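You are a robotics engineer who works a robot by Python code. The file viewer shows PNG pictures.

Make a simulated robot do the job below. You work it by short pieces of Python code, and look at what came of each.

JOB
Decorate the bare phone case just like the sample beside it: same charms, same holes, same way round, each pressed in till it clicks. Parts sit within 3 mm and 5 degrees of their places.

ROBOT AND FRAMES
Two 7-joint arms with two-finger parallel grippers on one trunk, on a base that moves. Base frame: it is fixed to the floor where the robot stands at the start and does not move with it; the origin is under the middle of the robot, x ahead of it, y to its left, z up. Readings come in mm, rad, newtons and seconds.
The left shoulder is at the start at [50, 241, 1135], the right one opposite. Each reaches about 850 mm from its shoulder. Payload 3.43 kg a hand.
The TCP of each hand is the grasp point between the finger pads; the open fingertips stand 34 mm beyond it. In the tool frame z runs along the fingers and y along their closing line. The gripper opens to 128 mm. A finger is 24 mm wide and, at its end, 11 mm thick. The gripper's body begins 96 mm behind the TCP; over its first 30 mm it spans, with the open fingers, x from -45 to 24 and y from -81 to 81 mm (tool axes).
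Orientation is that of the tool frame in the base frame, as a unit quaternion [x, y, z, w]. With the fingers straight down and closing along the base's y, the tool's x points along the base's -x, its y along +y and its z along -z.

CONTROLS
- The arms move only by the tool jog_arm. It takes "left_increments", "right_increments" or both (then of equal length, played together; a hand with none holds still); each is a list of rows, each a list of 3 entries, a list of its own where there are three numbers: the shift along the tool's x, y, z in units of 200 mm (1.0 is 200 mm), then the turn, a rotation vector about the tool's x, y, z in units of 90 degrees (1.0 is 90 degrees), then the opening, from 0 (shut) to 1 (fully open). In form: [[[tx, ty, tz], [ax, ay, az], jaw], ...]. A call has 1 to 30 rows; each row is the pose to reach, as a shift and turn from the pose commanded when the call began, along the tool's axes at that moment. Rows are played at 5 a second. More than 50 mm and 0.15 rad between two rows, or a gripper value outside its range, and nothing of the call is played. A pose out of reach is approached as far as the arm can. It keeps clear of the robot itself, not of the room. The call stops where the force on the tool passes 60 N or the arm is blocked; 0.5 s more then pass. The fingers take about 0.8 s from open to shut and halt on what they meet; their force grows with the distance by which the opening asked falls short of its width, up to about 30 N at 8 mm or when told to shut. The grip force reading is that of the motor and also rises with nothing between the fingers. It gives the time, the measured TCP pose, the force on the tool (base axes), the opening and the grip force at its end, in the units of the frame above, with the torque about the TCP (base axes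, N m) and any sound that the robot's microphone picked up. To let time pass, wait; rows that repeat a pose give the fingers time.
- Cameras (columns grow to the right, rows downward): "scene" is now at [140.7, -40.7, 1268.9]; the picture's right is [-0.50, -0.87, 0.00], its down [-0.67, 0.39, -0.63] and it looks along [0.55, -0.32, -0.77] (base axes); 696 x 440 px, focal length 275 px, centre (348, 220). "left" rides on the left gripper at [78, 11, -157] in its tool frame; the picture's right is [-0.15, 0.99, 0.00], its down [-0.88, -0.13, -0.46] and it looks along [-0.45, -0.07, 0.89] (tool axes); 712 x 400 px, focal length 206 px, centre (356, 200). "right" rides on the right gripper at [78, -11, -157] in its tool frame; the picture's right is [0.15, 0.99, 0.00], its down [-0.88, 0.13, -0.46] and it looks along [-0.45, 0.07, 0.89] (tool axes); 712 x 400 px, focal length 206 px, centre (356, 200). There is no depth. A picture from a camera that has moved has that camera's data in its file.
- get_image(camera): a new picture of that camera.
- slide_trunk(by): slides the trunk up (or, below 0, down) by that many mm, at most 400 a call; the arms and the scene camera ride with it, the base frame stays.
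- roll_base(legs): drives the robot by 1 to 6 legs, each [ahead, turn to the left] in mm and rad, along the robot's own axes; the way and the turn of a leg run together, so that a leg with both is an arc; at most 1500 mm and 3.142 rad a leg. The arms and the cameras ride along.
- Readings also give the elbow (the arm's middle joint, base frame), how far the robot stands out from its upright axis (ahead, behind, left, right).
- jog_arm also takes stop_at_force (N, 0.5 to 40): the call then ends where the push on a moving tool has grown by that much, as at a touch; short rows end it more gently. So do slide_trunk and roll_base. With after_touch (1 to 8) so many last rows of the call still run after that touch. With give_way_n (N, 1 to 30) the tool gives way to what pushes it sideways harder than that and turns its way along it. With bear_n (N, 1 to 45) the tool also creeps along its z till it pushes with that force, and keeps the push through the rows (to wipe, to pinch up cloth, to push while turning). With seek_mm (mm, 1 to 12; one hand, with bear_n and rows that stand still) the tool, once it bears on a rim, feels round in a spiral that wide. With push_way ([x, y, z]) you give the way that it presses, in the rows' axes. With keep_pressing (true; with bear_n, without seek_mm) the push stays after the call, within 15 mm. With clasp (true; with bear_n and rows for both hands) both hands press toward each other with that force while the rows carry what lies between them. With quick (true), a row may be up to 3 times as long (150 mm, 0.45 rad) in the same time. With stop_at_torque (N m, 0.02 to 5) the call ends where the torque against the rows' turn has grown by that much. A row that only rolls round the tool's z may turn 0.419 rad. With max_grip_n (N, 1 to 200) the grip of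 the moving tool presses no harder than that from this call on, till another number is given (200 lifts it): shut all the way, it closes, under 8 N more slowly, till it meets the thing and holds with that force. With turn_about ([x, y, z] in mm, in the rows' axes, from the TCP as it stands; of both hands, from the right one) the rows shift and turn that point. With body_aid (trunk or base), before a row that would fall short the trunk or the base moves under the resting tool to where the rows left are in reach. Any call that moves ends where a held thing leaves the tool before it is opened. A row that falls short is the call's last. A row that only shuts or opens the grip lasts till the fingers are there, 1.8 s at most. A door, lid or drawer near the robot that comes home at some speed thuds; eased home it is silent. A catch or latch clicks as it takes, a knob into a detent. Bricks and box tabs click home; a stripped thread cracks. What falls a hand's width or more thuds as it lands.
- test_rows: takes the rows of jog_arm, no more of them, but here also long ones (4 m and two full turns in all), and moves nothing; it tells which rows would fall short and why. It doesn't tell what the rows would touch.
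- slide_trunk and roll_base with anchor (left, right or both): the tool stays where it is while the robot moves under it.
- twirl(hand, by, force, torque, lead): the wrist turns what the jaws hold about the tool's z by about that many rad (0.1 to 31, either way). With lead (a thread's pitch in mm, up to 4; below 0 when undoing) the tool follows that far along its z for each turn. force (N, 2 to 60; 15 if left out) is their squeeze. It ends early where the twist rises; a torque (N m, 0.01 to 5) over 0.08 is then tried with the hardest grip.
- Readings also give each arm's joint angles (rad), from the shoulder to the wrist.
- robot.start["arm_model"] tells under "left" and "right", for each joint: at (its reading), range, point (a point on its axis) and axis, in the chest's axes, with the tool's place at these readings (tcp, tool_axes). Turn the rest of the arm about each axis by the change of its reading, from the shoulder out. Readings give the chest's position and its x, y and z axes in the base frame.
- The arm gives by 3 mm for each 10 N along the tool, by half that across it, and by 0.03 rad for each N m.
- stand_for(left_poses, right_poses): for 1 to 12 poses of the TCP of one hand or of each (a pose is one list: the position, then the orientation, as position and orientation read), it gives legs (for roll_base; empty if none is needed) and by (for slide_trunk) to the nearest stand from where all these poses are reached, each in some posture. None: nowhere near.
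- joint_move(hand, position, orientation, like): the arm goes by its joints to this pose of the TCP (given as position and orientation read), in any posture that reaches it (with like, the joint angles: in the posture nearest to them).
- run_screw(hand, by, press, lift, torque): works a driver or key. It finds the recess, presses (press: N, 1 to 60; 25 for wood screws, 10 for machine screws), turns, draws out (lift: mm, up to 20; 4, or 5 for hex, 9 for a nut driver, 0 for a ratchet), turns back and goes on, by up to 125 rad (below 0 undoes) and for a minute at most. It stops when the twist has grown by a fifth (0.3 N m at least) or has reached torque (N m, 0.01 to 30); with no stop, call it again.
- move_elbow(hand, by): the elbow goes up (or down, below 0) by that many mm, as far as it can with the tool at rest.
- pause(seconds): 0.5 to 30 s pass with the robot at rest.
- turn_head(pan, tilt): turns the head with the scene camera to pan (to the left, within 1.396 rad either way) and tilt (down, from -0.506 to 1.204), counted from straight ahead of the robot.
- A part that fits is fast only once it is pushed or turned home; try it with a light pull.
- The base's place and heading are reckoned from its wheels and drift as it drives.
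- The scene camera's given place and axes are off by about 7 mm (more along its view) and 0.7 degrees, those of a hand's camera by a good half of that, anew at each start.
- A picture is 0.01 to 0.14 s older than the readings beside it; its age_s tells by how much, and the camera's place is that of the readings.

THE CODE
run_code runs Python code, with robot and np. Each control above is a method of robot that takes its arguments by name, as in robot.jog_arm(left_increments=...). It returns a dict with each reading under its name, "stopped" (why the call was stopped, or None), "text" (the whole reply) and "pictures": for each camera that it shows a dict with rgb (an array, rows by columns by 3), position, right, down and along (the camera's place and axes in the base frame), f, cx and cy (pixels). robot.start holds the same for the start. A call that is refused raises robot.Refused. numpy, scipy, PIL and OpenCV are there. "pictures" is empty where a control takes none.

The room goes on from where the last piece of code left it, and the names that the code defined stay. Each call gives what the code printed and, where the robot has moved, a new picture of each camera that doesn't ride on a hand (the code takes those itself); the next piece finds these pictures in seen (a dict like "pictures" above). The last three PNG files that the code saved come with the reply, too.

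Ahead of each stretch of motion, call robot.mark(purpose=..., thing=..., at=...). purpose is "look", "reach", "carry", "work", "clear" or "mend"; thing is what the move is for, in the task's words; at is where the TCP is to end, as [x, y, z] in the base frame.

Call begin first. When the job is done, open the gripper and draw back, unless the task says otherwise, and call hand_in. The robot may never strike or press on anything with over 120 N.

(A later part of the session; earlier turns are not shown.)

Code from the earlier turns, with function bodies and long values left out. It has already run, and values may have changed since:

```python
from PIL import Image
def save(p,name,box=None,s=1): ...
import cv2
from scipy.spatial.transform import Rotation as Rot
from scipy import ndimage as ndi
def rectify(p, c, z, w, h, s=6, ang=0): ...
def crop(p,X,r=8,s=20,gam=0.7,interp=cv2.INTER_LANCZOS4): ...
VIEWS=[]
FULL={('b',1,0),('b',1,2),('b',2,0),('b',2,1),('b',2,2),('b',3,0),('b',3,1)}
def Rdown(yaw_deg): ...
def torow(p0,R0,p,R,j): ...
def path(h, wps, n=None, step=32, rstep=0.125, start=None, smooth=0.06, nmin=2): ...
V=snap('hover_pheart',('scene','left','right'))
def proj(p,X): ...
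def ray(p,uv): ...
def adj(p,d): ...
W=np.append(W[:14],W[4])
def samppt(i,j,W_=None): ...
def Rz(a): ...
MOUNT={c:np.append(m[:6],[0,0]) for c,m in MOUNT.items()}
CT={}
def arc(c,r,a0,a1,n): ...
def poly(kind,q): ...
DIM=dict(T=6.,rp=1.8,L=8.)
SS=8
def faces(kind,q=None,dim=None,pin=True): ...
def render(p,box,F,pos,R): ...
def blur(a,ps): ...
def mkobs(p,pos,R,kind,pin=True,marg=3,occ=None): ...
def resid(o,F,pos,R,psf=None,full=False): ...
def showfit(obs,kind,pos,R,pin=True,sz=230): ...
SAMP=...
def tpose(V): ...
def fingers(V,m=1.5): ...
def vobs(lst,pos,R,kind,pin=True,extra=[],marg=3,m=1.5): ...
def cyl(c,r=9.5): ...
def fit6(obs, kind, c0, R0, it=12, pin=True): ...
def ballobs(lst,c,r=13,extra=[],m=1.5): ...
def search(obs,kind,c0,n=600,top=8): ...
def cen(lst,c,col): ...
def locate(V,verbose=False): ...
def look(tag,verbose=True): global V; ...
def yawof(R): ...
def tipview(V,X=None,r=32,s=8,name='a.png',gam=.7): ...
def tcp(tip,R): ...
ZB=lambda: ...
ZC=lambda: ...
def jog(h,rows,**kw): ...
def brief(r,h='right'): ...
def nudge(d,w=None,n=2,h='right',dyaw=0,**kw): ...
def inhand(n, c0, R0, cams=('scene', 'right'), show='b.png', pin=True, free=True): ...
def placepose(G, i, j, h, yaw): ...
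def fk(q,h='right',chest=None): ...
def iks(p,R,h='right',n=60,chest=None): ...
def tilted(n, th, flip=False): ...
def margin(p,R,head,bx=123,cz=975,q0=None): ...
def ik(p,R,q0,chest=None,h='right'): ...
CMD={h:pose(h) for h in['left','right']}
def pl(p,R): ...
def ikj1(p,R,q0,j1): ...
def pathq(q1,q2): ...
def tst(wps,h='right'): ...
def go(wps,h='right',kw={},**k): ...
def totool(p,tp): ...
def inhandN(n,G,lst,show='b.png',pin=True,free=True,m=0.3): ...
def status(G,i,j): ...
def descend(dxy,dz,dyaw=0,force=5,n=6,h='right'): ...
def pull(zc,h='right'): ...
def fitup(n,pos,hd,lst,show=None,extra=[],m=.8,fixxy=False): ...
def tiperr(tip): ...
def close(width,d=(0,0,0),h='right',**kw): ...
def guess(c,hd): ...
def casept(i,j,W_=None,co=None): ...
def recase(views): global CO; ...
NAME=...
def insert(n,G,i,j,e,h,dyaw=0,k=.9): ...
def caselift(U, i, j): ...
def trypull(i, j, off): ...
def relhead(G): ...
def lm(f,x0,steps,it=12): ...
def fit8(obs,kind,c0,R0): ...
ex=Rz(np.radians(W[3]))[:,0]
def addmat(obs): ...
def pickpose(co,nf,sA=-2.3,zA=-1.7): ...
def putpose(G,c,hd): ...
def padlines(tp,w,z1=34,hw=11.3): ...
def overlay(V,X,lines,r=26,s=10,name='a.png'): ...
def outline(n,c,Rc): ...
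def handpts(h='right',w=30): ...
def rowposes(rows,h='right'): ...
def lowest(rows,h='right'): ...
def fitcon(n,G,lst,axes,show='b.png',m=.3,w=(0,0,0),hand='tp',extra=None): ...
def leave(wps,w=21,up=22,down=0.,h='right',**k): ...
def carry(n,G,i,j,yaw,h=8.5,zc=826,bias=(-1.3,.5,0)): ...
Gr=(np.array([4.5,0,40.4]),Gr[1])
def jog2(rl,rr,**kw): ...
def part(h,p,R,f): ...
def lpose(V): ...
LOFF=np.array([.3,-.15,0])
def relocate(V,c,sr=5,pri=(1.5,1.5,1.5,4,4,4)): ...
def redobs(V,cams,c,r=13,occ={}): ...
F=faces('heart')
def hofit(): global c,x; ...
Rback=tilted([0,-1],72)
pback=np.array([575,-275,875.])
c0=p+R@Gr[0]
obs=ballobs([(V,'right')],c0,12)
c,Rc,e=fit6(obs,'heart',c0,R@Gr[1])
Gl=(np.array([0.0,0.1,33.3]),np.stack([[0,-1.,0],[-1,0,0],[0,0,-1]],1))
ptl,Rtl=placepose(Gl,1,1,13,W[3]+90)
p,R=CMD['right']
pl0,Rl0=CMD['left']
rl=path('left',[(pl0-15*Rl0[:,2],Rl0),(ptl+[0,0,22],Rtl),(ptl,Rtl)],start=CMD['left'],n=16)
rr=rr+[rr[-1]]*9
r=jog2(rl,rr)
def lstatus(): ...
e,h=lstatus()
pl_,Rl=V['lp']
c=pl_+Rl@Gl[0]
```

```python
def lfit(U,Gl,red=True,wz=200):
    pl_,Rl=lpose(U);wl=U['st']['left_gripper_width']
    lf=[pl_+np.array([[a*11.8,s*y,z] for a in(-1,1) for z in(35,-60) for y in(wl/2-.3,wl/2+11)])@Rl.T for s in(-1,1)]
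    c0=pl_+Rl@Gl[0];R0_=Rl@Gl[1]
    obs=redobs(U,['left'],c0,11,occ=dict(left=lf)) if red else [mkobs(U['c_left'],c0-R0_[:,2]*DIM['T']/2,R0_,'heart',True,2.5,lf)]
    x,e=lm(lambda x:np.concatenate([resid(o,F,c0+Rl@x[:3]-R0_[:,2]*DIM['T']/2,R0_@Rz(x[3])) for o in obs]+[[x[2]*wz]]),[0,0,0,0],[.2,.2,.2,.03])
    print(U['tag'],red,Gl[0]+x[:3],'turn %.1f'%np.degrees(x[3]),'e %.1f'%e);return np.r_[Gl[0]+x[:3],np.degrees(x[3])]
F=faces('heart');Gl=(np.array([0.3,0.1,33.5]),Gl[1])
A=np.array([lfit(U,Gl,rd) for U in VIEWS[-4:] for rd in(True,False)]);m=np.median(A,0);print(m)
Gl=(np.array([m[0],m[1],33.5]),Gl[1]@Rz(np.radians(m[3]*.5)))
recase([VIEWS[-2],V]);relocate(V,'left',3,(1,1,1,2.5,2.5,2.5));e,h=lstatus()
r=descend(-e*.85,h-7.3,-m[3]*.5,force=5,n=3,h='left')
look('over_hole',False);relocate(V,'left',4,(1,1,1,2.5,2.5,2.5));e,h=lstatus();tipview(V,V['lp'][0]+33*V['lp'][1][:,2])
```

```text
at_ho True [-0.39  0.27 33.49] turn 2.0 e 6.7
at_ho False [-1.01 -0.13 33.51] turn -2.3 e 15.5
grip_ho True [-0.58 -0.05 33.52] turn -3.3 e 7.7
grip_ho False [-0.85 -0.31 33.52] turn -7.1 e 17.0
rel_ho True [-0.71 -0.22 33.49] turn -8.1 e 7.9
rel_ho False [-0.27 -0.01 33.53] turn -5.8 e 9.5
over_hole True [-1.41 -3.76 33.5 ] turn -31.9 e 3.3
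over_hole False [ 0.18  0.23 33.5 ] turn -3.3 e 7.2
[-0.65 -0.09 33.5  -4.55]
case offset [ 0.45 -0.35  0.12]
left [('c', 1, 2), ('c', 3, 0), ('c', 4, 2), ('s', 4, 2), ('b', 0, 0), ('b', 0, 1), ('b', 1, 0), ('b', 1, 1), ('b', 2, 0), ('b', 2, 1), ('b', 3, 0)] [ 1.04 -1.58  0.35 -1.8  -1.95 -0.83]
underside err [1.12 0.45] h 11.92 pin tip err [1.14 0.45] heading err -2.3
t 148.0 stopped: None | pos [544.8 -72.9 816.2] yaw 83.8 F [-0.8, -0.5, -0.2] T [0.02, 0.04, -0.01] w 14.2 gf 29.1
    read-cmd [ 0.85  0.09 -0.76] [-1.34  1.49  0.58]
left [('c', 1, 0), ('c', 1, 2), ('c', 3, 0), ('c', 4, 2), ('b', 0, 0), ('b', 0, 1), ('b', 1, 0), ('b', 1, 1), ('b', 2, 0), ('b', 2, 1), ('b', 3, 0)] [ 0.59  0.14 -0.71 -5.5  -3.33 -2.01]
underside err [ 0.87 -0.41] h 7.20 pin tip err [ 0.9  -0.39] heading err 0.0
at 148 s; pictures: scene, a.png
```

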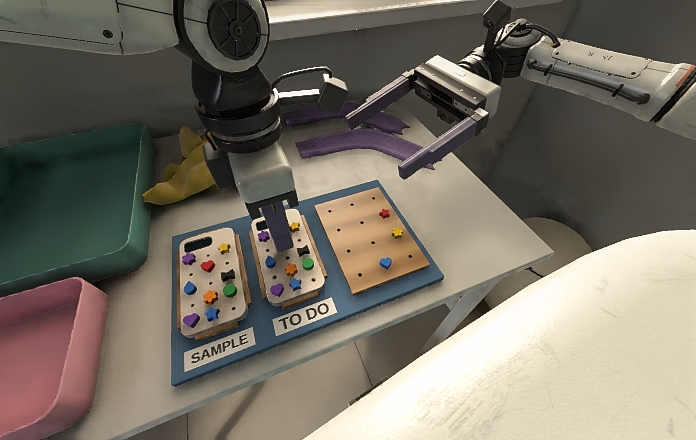

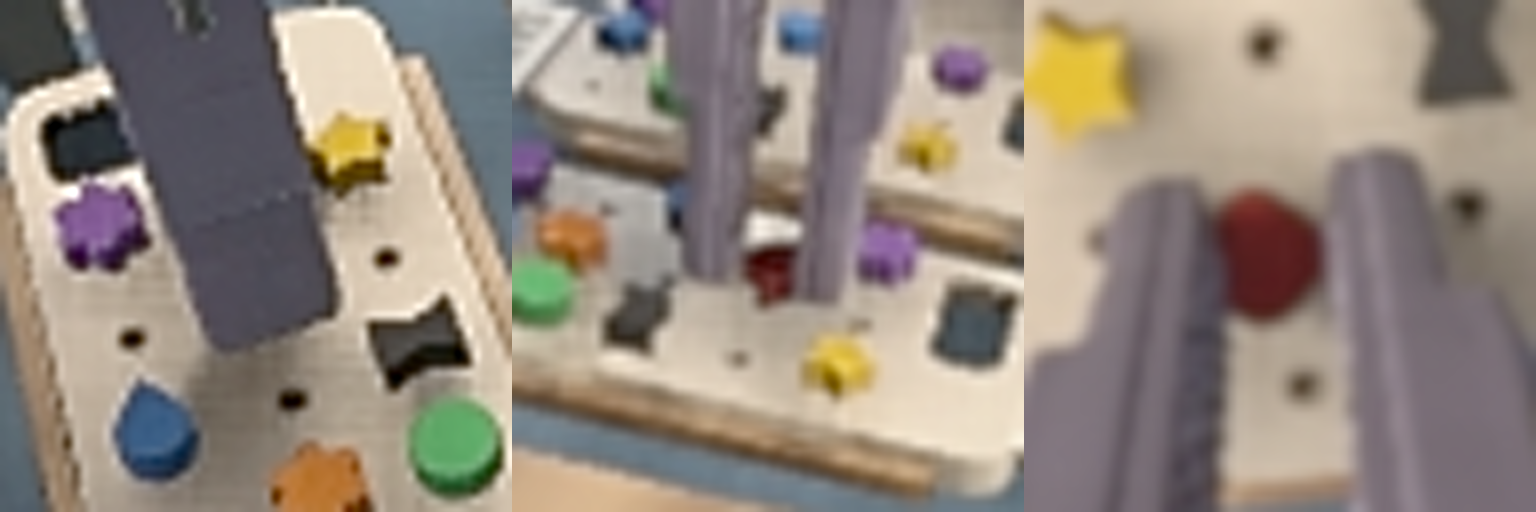

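```python
def render2(p,box,F,pos,R,back,front):
    x0,y0,x1,y1=box;ids=np.zeros(((y1-y0)*SS,(x1-x0)*SS),np.uint8);nb=len(back)+len(front);feat=[np.zeros(7+nb)]
    px=lambda X:np.round(((proj(p,X)-[x0,y0])*SS-.5)*16).astype(np.int32)
    def ex_(k): f=np.zeros(7+nb);f[7+k]=1;return f
    for k,o in enumerate(back): cv2.fillConvexPoly(ids,cv2.convexHull(px(o)),len(feat),8,4);feat.append(ex_(k))
    cl=R.T@(p['position']-pos);Z=[0]*nb
    for Vt,N,n in F[::-1]:
        uv=px(pos+Vt@R.T);mid=(Vt[:n]+np.roll(Vt[:n],-1,0))/2;d=cl-mid;vis=(d*N).sum(1)>0;Nw=N@R.T
        for i in np.argsort(-np.linalg.norm(d[:,:2],axis=1)):
            if vis[i]: j=(i+1)%n;cv2.fillConvexPoly(ids,uv[[i,j,j+n,i+n]],len(feat),8,4);feat.append([1,0,0,1,*Nw[i]]+Z)
        if Vt[n,2]>0: cv2.fillPoly(ids,[uv[n:]],len(feat),8,4);feat.append([1,1,0,0,0,0,0]+Z)
    for k,o in enumerate(front): cv2.fillConvexPoly(ids,cv2.convexHull(px(o)),len(feat),8,4);feat.append(ex_(len(back)+k))
    h,w=y1-y0,x1-x0;nf=len(feat);cell=(np.arange(h*SS)[:,None]//SS*w+np.arange(w*SS)[None]//SS)
    return (np.bincount((cell*nf+ids).ravel(),minlength=h*w*nf).reshape(h*w,nf)/SS**2@np.array(feat,float)).reshape(h,w,-1)
def lfit2(U,a0=0,gam=1.):
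    p=adj(CT['left'],MOUNT['left']);p['position']=p['position']-LOFF;box=[342,166,373,198]
    img=255*(U['left']['f32'][box[1]:box[3],box[0]:box[2]]/255)**gam;ys,xs=np.mgrid[box[1]:box[3],box[0]:box[2]];u,v=proj(p,[0,0,33]);xs=(xs+.5-u)/12;ys=(ys+.5-v)/12;m=np.hypot(xs*1.15,ys)<1
    R0=np.stack([[0,-1.,0],[-1,0,0],[0,0,-1]],1)
    def model(x):
        a,b=x[4],x[5];R=R0@Rz(x[3])
        back=[np.array([[s*11.3,-a,z] for s in(-1,1) for z in(34,-40)]),np.array([[11.3,-a-t,z] for t in(0,11) for z in(34,-40)])]
        front=[np.array([[s*11.3,b+t,z] for s in(-1,1) for t in(0,11) for z in(34,-40)])]
        A=blur(render2(p,box,F,x[:3]+[0,0,DIM['T']/2],R,back,front),[x[6],0,1]);bg=1-A[...,0]-A[...,7:].sum(-1)
        A=np.concatenate([A,np.stack([bg,bg*xs,bg*ys,A[...,7]*ys,A[...,9]*ys],-1)],-1);Am=A[m]
        return A@np.linalg.solve(Am.T@Am+np.diag([0,.02,.1,.02,.1,.1,.1]+[1e-4]*8),Am.T@img[m])
    x,e=lm(lambda x:np.r_[(model(x)-img)[m].ravel(),(x[2]-33.5)*100],[0,0,33.5,np.radians(a0),7.6,7.6,1.],[.2,.2,.2,.03,.2,.2,.05],20)
    print(U['tag'],x[:3],'turn %.1f'%np.degrees(x[3]),x[4:],'e %.2f'%e)
    return np.vstack([cv2.resize(np.clip(i,0,255).astype(np.uint8),None,fx=10,fy=10,interpolation=cv2.INTER_CUBIC) for i in(img,model(x))])
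Image.fromarray(np.hstack([lfit2(U,a) for U in VIEWS[-2:] for a in(3,-8)])).save('b.png')
for U in VIEWS[-2:]: lfit2(U,-3,2.2)
```

```text
over_hole [ 0.25  0.42 33.33] turn -3.8 [7.28 6.76 1.03] e 8.17
over_hole [ 0.21  0.41 33.44] turn -4.0 [7.29 6.76 1.02] e 8.17
over_hole [ 0.11  0.68 33.42] turn -1.3 [6.91 6.63 1.08] e 7.39
over_hole [-0.01  0.61 33.63] turn -1.0 [6.95 6.64 1.08] e 7.36
over_hole [-0.21  1.03 33.59] turn -5.9 [6.58 7.07 1.1 ] e 5.79
over_hole [-0.04  1.01 33.49] turn 4.7 [6.3  6.62 1.19] e 5.12
at 148 s; pictures: b.png
```

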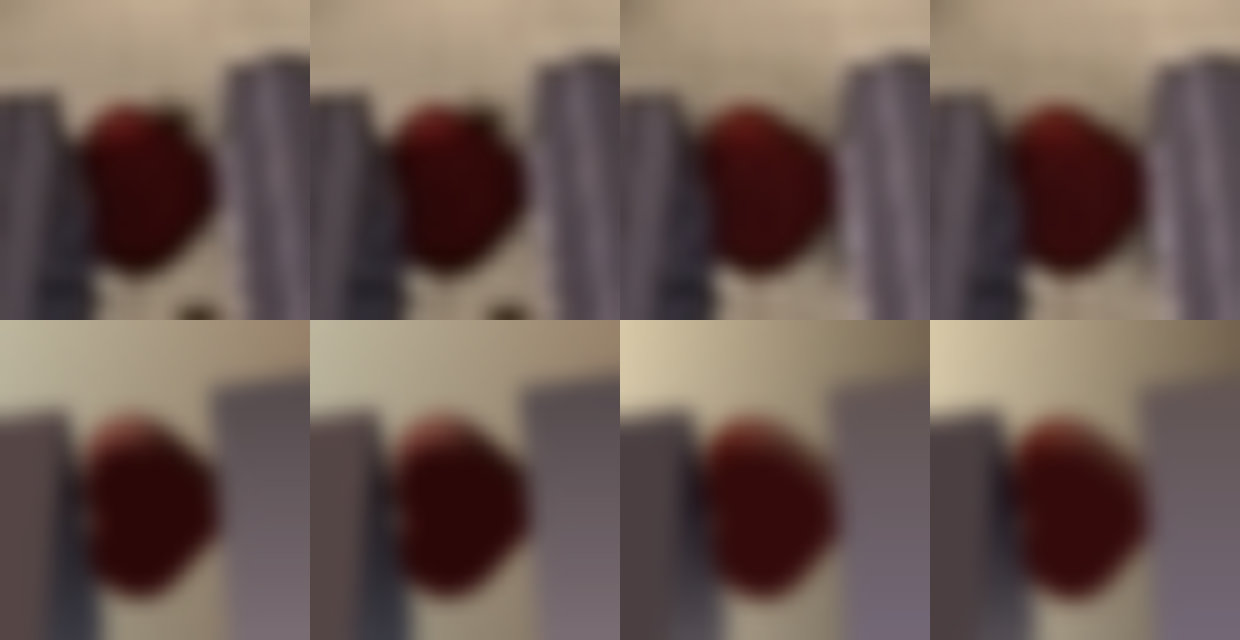

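```python
Gl=(np.array([-.1,.15,33.5]),np.stack([[0,-1.,0],[-1,0,0],[0,0,-1]],1)@Rz(np.radians(-1.3)));e,h=lstatus();FULL.add(('c',1,1))
def llook(tag): look(tag,False);relocate(V,'left',4,(1,1,1,2.5,2.5,2.5));return lstatus()
offl=CMD['left'][0][2]-V['lp'][0][2]
r=descend(-e*.8,h-1.3,-.9,force=5,n=5,h='left');e,h=llook('in_rheart')
if h<3:
    robot.mark(purpose='work',thing=NAME['rheart'],at=(V['lp'][0]-[0,0,h]).tolist())
    r=descend(-e*.4,h+5,force=20,n=5,h='left');e,h=llook('pressed_rheart')
tipview(V,V['lp'][0]+33*V['lp'][1][:,2])
```

```text
underside err [ 0.58 -0.93] h 7.20 pin tip err [ 0.6  -0.91] heading err 1.0
t 149.4 stopped: None | pos [543.7 -70.9 810.4] yaw 82.8 F [0.0, 0.6, 1.3] T [0.02, 0.01, 0.01] w 14.2 gf 28.7
    read-cmd [ 0.23  1.36 -0.66] [-2.82  0.18 -2.15]
left [('c', 1, 0), ('c', 1, 2), ('b', 0, 0), ('b', 0, 1), ('b', 1, 0), ('b', 1, 1), ('b', 2, 0), ('b', 2, 1), ('b', 3, 0)] [ 0.37  0.34  0.27 -2.9  -0.61 -1.77]
underside err [0.22 0.14] h 1.98 pin tip err [0.25 0.14] heading err 0.1
t 150.6 stopped: None | pos [544.3 -71.7 810.7] yaw 82.9 F [-0.9, 1.9, 14.8] T [0.12, 0.03, -0.03] w 14.2 gf 28.2
    heard: snap
    read-cmd [0.93 0.62 6.61] [ 0.   -0.    0.68]
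left [('c', 1, 2), ('b', 0, 0), ('b', 0, 1), ('b', 1, 0), ('b', 1, 1), ('b', 2, 0), ('b', 2, 1), ('b', 3, 0)] [-0.22  0.42  0.49  2.67 -2.58 -1.2 ]
underside err [-0.04 -0.16] h 0.29 pin tip err [-0.02 -0.18] heading err 0.1
at 151 s; pictures: scene, a.png
```

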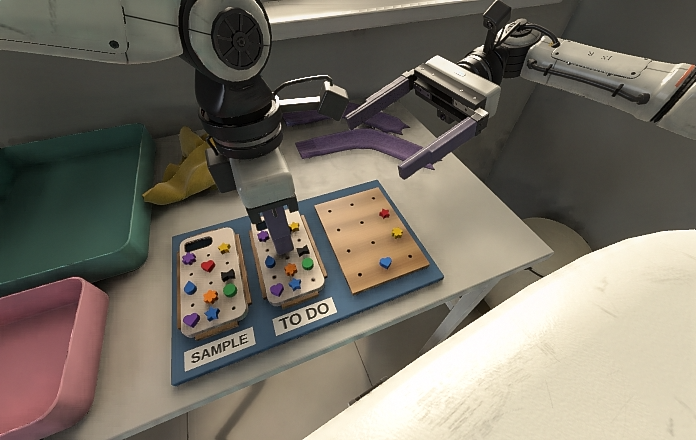

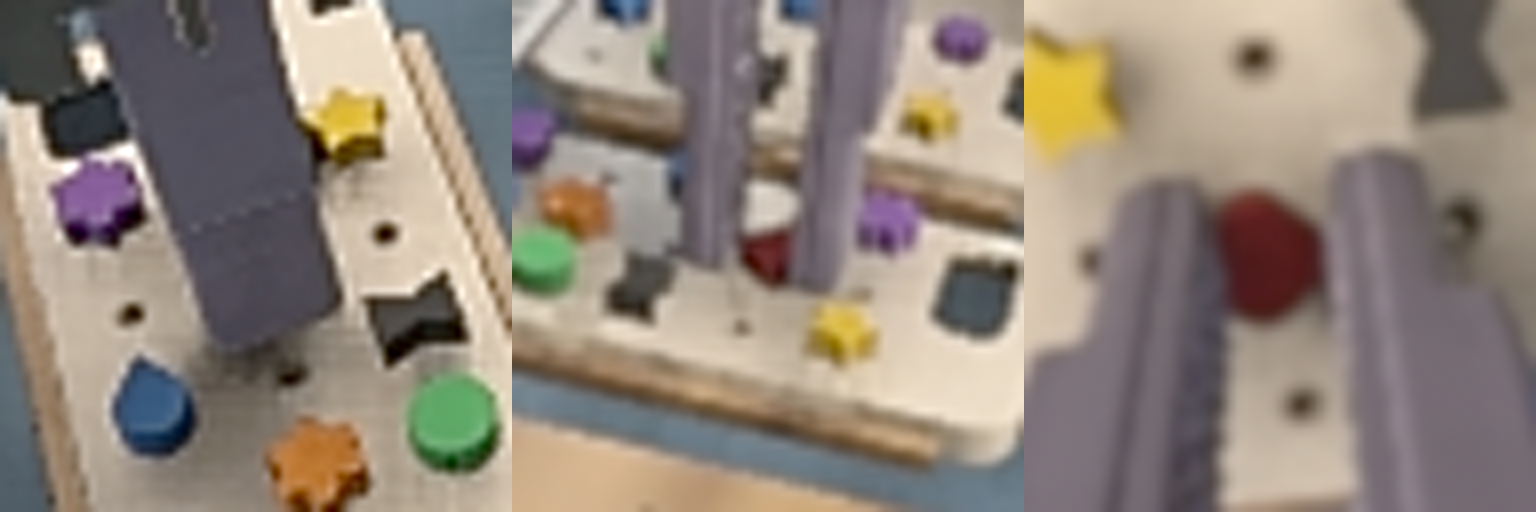

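```python
a=caselift(V,1,1);z0=V['lp'][0][2];p,R=CMD['left'];q=np.array([p[0],p[1],z0+offl+.9])
jog('left',[torow(p,R,p+(q-p)*f,R,0) for f in(.5,.85,1)]);llook('pull');b=caselift(V,1,1);hz=V['lp'][0][2]-z0;print('hand rose %.2f case rose %.2f'%(hz,b[2]-a[2]))
pend=np.array([560,150,920.])
robot.mark(purpose='clear',thing='decorated phone case',at=pend.tolist())
r=leave([],w=19.5,up=28,down=max(hz,.3),h='left',n=3)
llook('off_rheart');recase([V]);tipview(V,casept(1,1))
fitup('rheart',casept(1,1),-8.5,[(V,'left'),(V,'right')],'b.png')
```

```text
t 151.3 stopped: None | pos [544.4 -71.7 810.7] yaw 82.9 F [0.2, -0.3, 1.4] T [0.07, 0.0, -0.05] w 14.2 gf 28.2
    read-cmd [ 1.03  0.62 -0.25] [ 2.82 -0.17 -0.65]
left [('c', 3, 0), ('b', 0, 0), ('b', 0, 1), ('b', 1, 0), ('b', 1, 1), ('b', 2, 0), ('b', 2, 1), ('b', 3, 0)] [-0.26  0.11 -0.13 -0.59 -1.82 -1.71]
underside err [-0.13 -0.12] h 0.98 pin tip err [-0.12 -0.12] heading err 0.1
hand rose 0.69 case rose 0.17
[775. 775. 775. 785. 795. 804.]
t 153.4 stopped: None | pos [544.7 -72.3 839.7] yaw 82.9 F [-0.3, 0.0, 0.6] T [0.02, -0.01, 0.02] w 19.2 gf 0.1
    read-cmd [1.33 0.02 0.75] [ 1.32 -1.5  -0.65]
left [('c', 1, 0), ('c', 1, 2), ('c', 3, 0), ('c', 4, 2), ('s', 4, 2), ('b', 0, 0), ('b', 0, 1), ('b', 1, 0), ('b', 1, 1), ('b', 2, 0), ('b', 2, 1), ('b', 3, 0)] [ 0.57 -1.    0.61 -1.84 -1.28 -0.98]
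underside err [-0.07 -0.09] h 29.75 pin tip err [-0.05 -0.07] heading err 0.1
case offset [0.45 0.11 0.2 ]
rheart offset [-0.04  2.05 -1.07] heading -7.5 (err 1.0) e 10.4 1
at 153 s; pictures: scene, a.png, b.png
```

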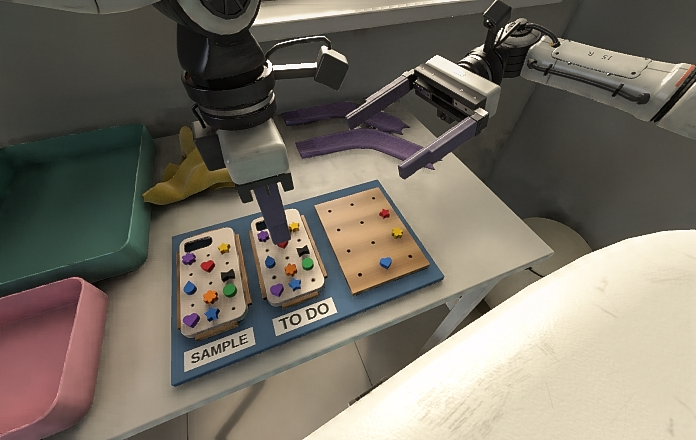

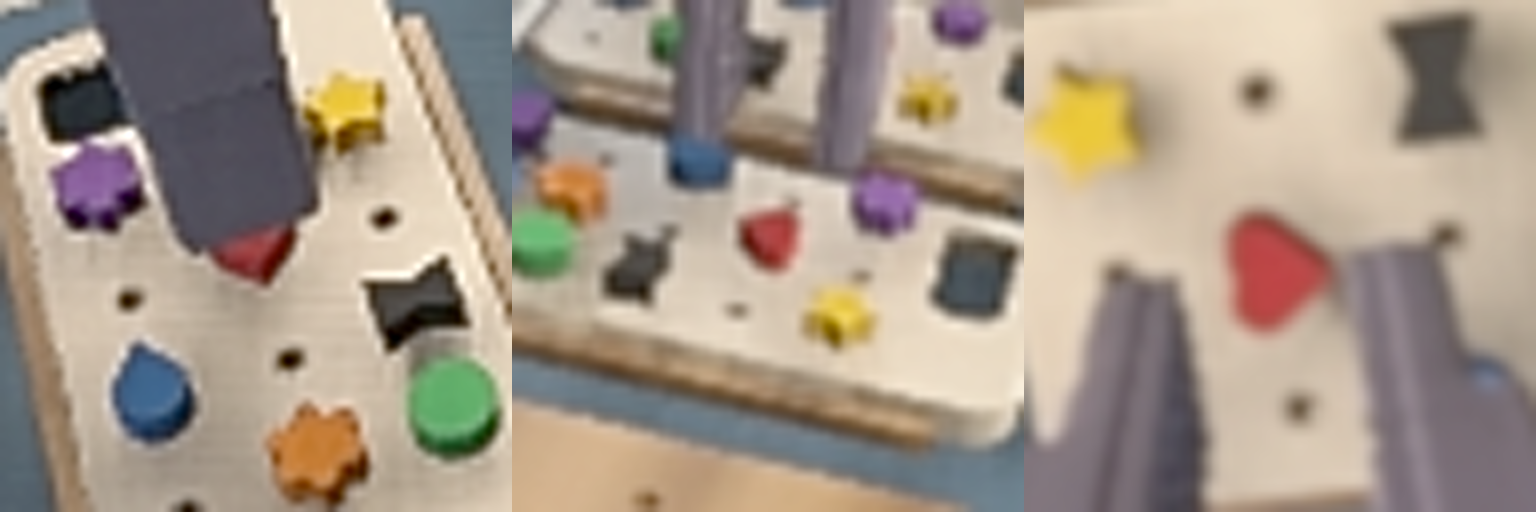

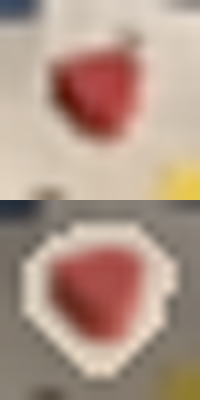

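```python
pend=np.array([560,50,935.])
robot.mark(purpose='clear',thing='decorated phone case',at=pend.tolist())
r=go([(pend,Rdown(80),128)],h='left',n=6)
look('final',False);relocate(V,'left',4,(1,1,1,2.5,2.5,2.5));recase([V])
fingers0=fingers
def fingers(V,m=1.5): return []
for n,(k,i,j) in SAMP.items():
    for nm,fn in[('new   ',casept),('sample',samppt)]:
        print(nm,end=' ');fitup(n,fn(i,j),-8.5,[(V,'scene'),(V,'left')],None,[cyl(fn(a,b)) for m_,(_,a,b) in SAMP.items() if m_!=n])
fingers=fingers0
print('case',caselift(V,2,1))
Image.fromarray(np.vstack([rectify(V['c_'+c],(casept(2,1)+samppt(2,1))/2+ex*10,ZC()+8,220,160,4,np.radians(W[3])) for c in['scene','left']])).save('a.png')
save(V['scene'],'b.png',(160,170,460,390),4)
```

```text
t 155.1 stopped: None | pos [561.6  49.3 935.3] yaw 80.2 F [0.6, 0.7, -0.4] T [-0.01, 0.02, 0.0] w 127.7 gf 0.1
    read-cmd [ 1.6 -0.7  0.3] [-1.78 -4.1   3.2 ]
left [('c', 0, 1), ('c', 1, 0), ('c', 1, 2), ('c', 2, 1), ('c', 3, 0), ('c', 4, 2), ('s', 0, 1), ('s', 1, 0), ('s', 1, 2), ('s', 2, 1), ('s', 3, 0)] [-0.45  1.06 -0.65 -1.21  1.14 -0.27]
case offset [0.46 0.08 0.1 ]
new    pfl offset [-0.34  0.14  1.09] heading -8.6 (err -0.1) e 18.5 2
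sample pfl offset [-0.26 -0.02  1.06] heading -8.5 (err 0.0) e 16.2 2
new    ystar offset [-0.32  0.16  1.02] heading -7.0 (err 1.5) e 10.1 2
sample ystar offset [-0.35  0.01  1.08] heading -8.5 (err -0.0) e 8.7 2
new    rheart offset [-0.34  0.18  1.27] heading -10.2 (err -1.7) e 7.7 2
sample rheart offset [-0.24 -0.11  1.27] heading -8.7 (err -0.2) e 7.6 2
new    drop offset [-0.2   0.16  0.99] heading -7.1 (err 1.3) e 8.5 2
sample drop offset [-0.1  -0.08  1.03] heading -8.7 (err -0.2) e 7.6 2
new    bow offset [-0.69  0.11  1.32] heading -7.4 (err 1.1) e 13.1 2
sample bow offset [-0.56 -0.09  1.45] heading -8.6 (err -0.1) e 13.4 2
new    ofl offset [-0.27  0.06  0.97] heading -8.7 (err -0.2) e 8.6 2
sample ofl offset [-0.21 -0.05  1.19] heading -8.0 (err 0.5) e 10.7 2
new    green offset [-0.42  0.14  1.05] heading -14.2 (err -5.8) e 8.5 2
sample green offset [-0.14  0.15  0.67] heading -14.0 (err -5.5) e 9.4 2
new    pheart offset [-0.59  0.03  1.73] heading -7.1 (err 1.4) e 8.2 2
sample pheart offset [-0.61 -0.3   2.01] heading -8.8 (err -0.4) e 8.2 2
new    bstar offset [-0.17  0.02  0.9 ] heading -7.7 (err 0.8) e 9.1 2
sample bstar offset [-0.29  0.06  1.25] heading -7.9 (err 0.5) e 9.8 2
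case [ 0.14 -0.   -0.33  2.93 -2.23  0.63]
at 155 s; pictures: scene, a.png, b.png
```

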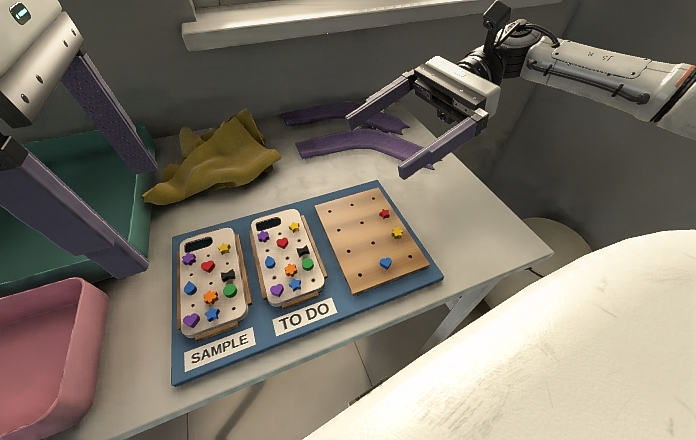

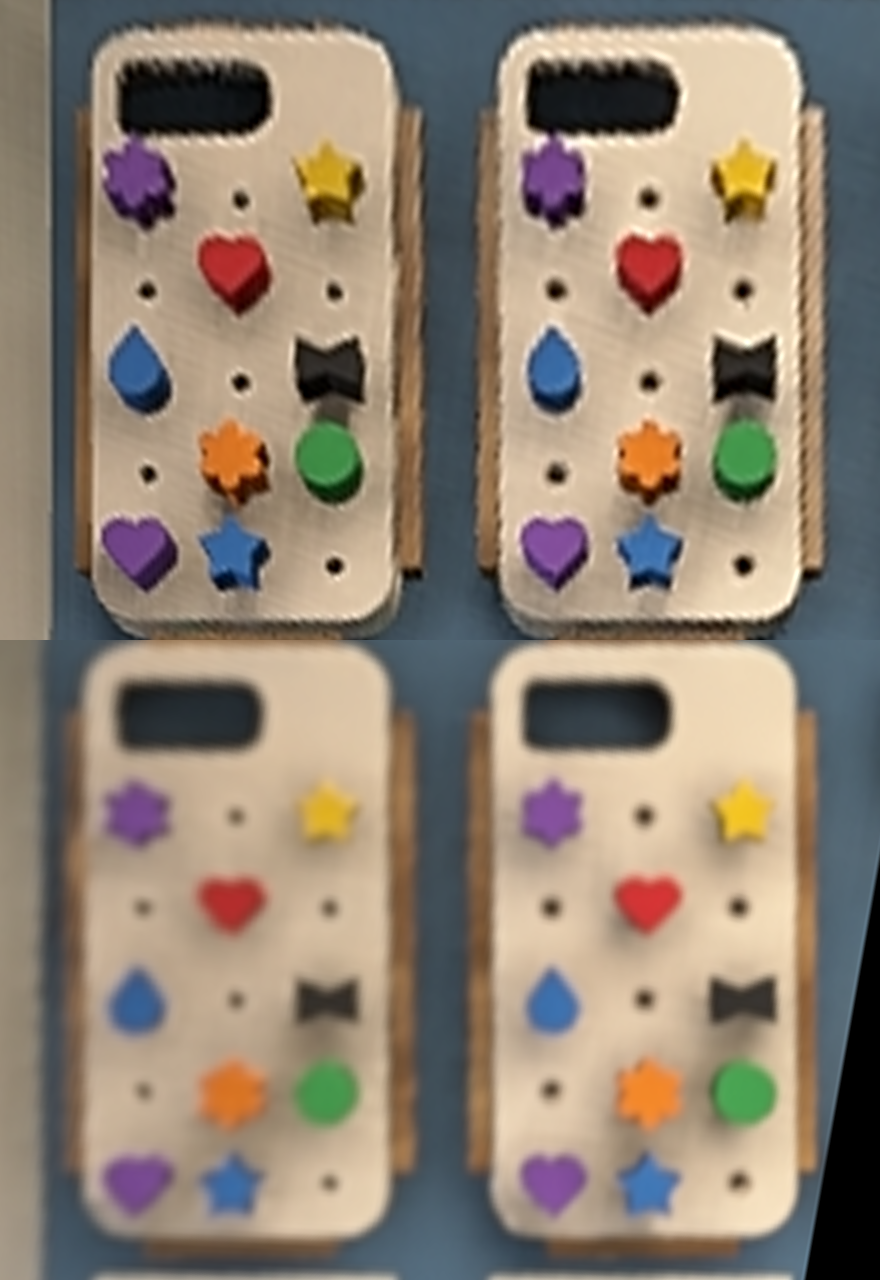

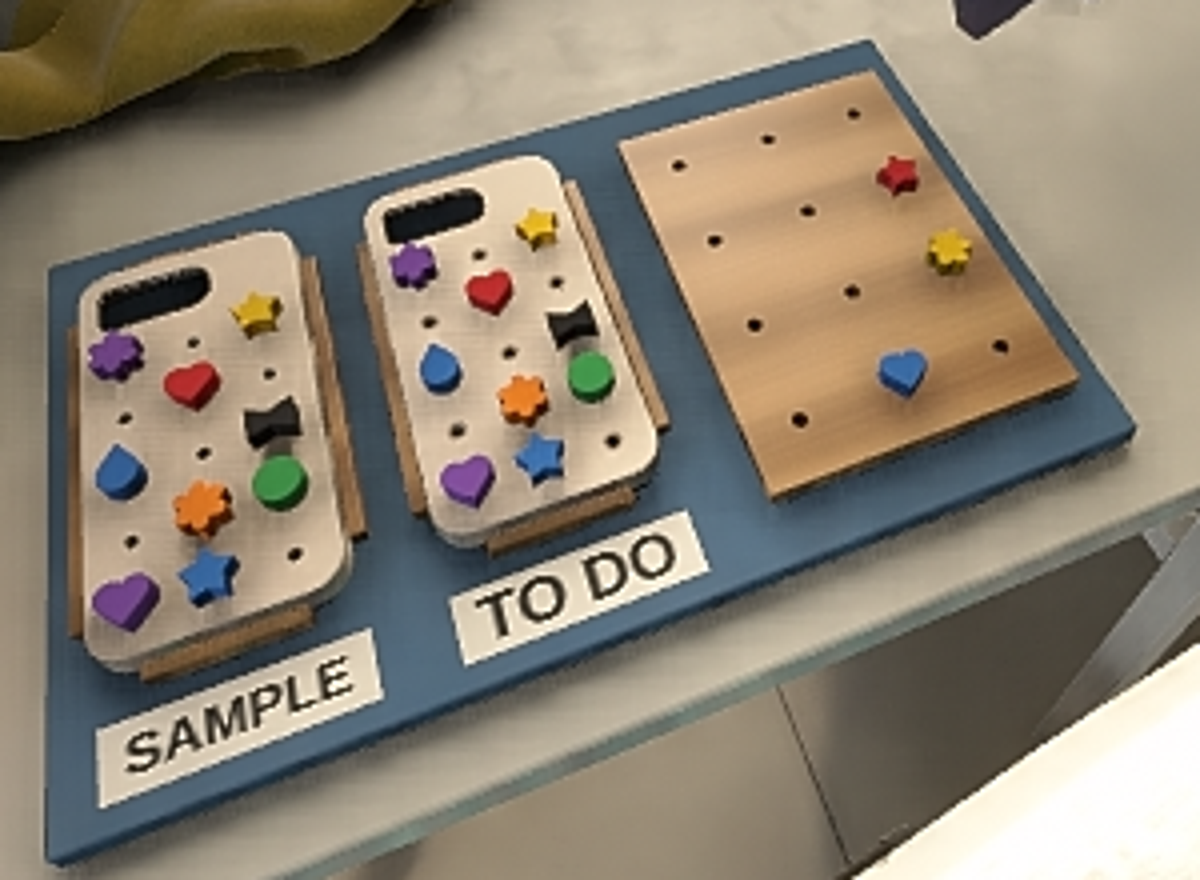

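Request:
hand_in()

```text
Handed in.
```

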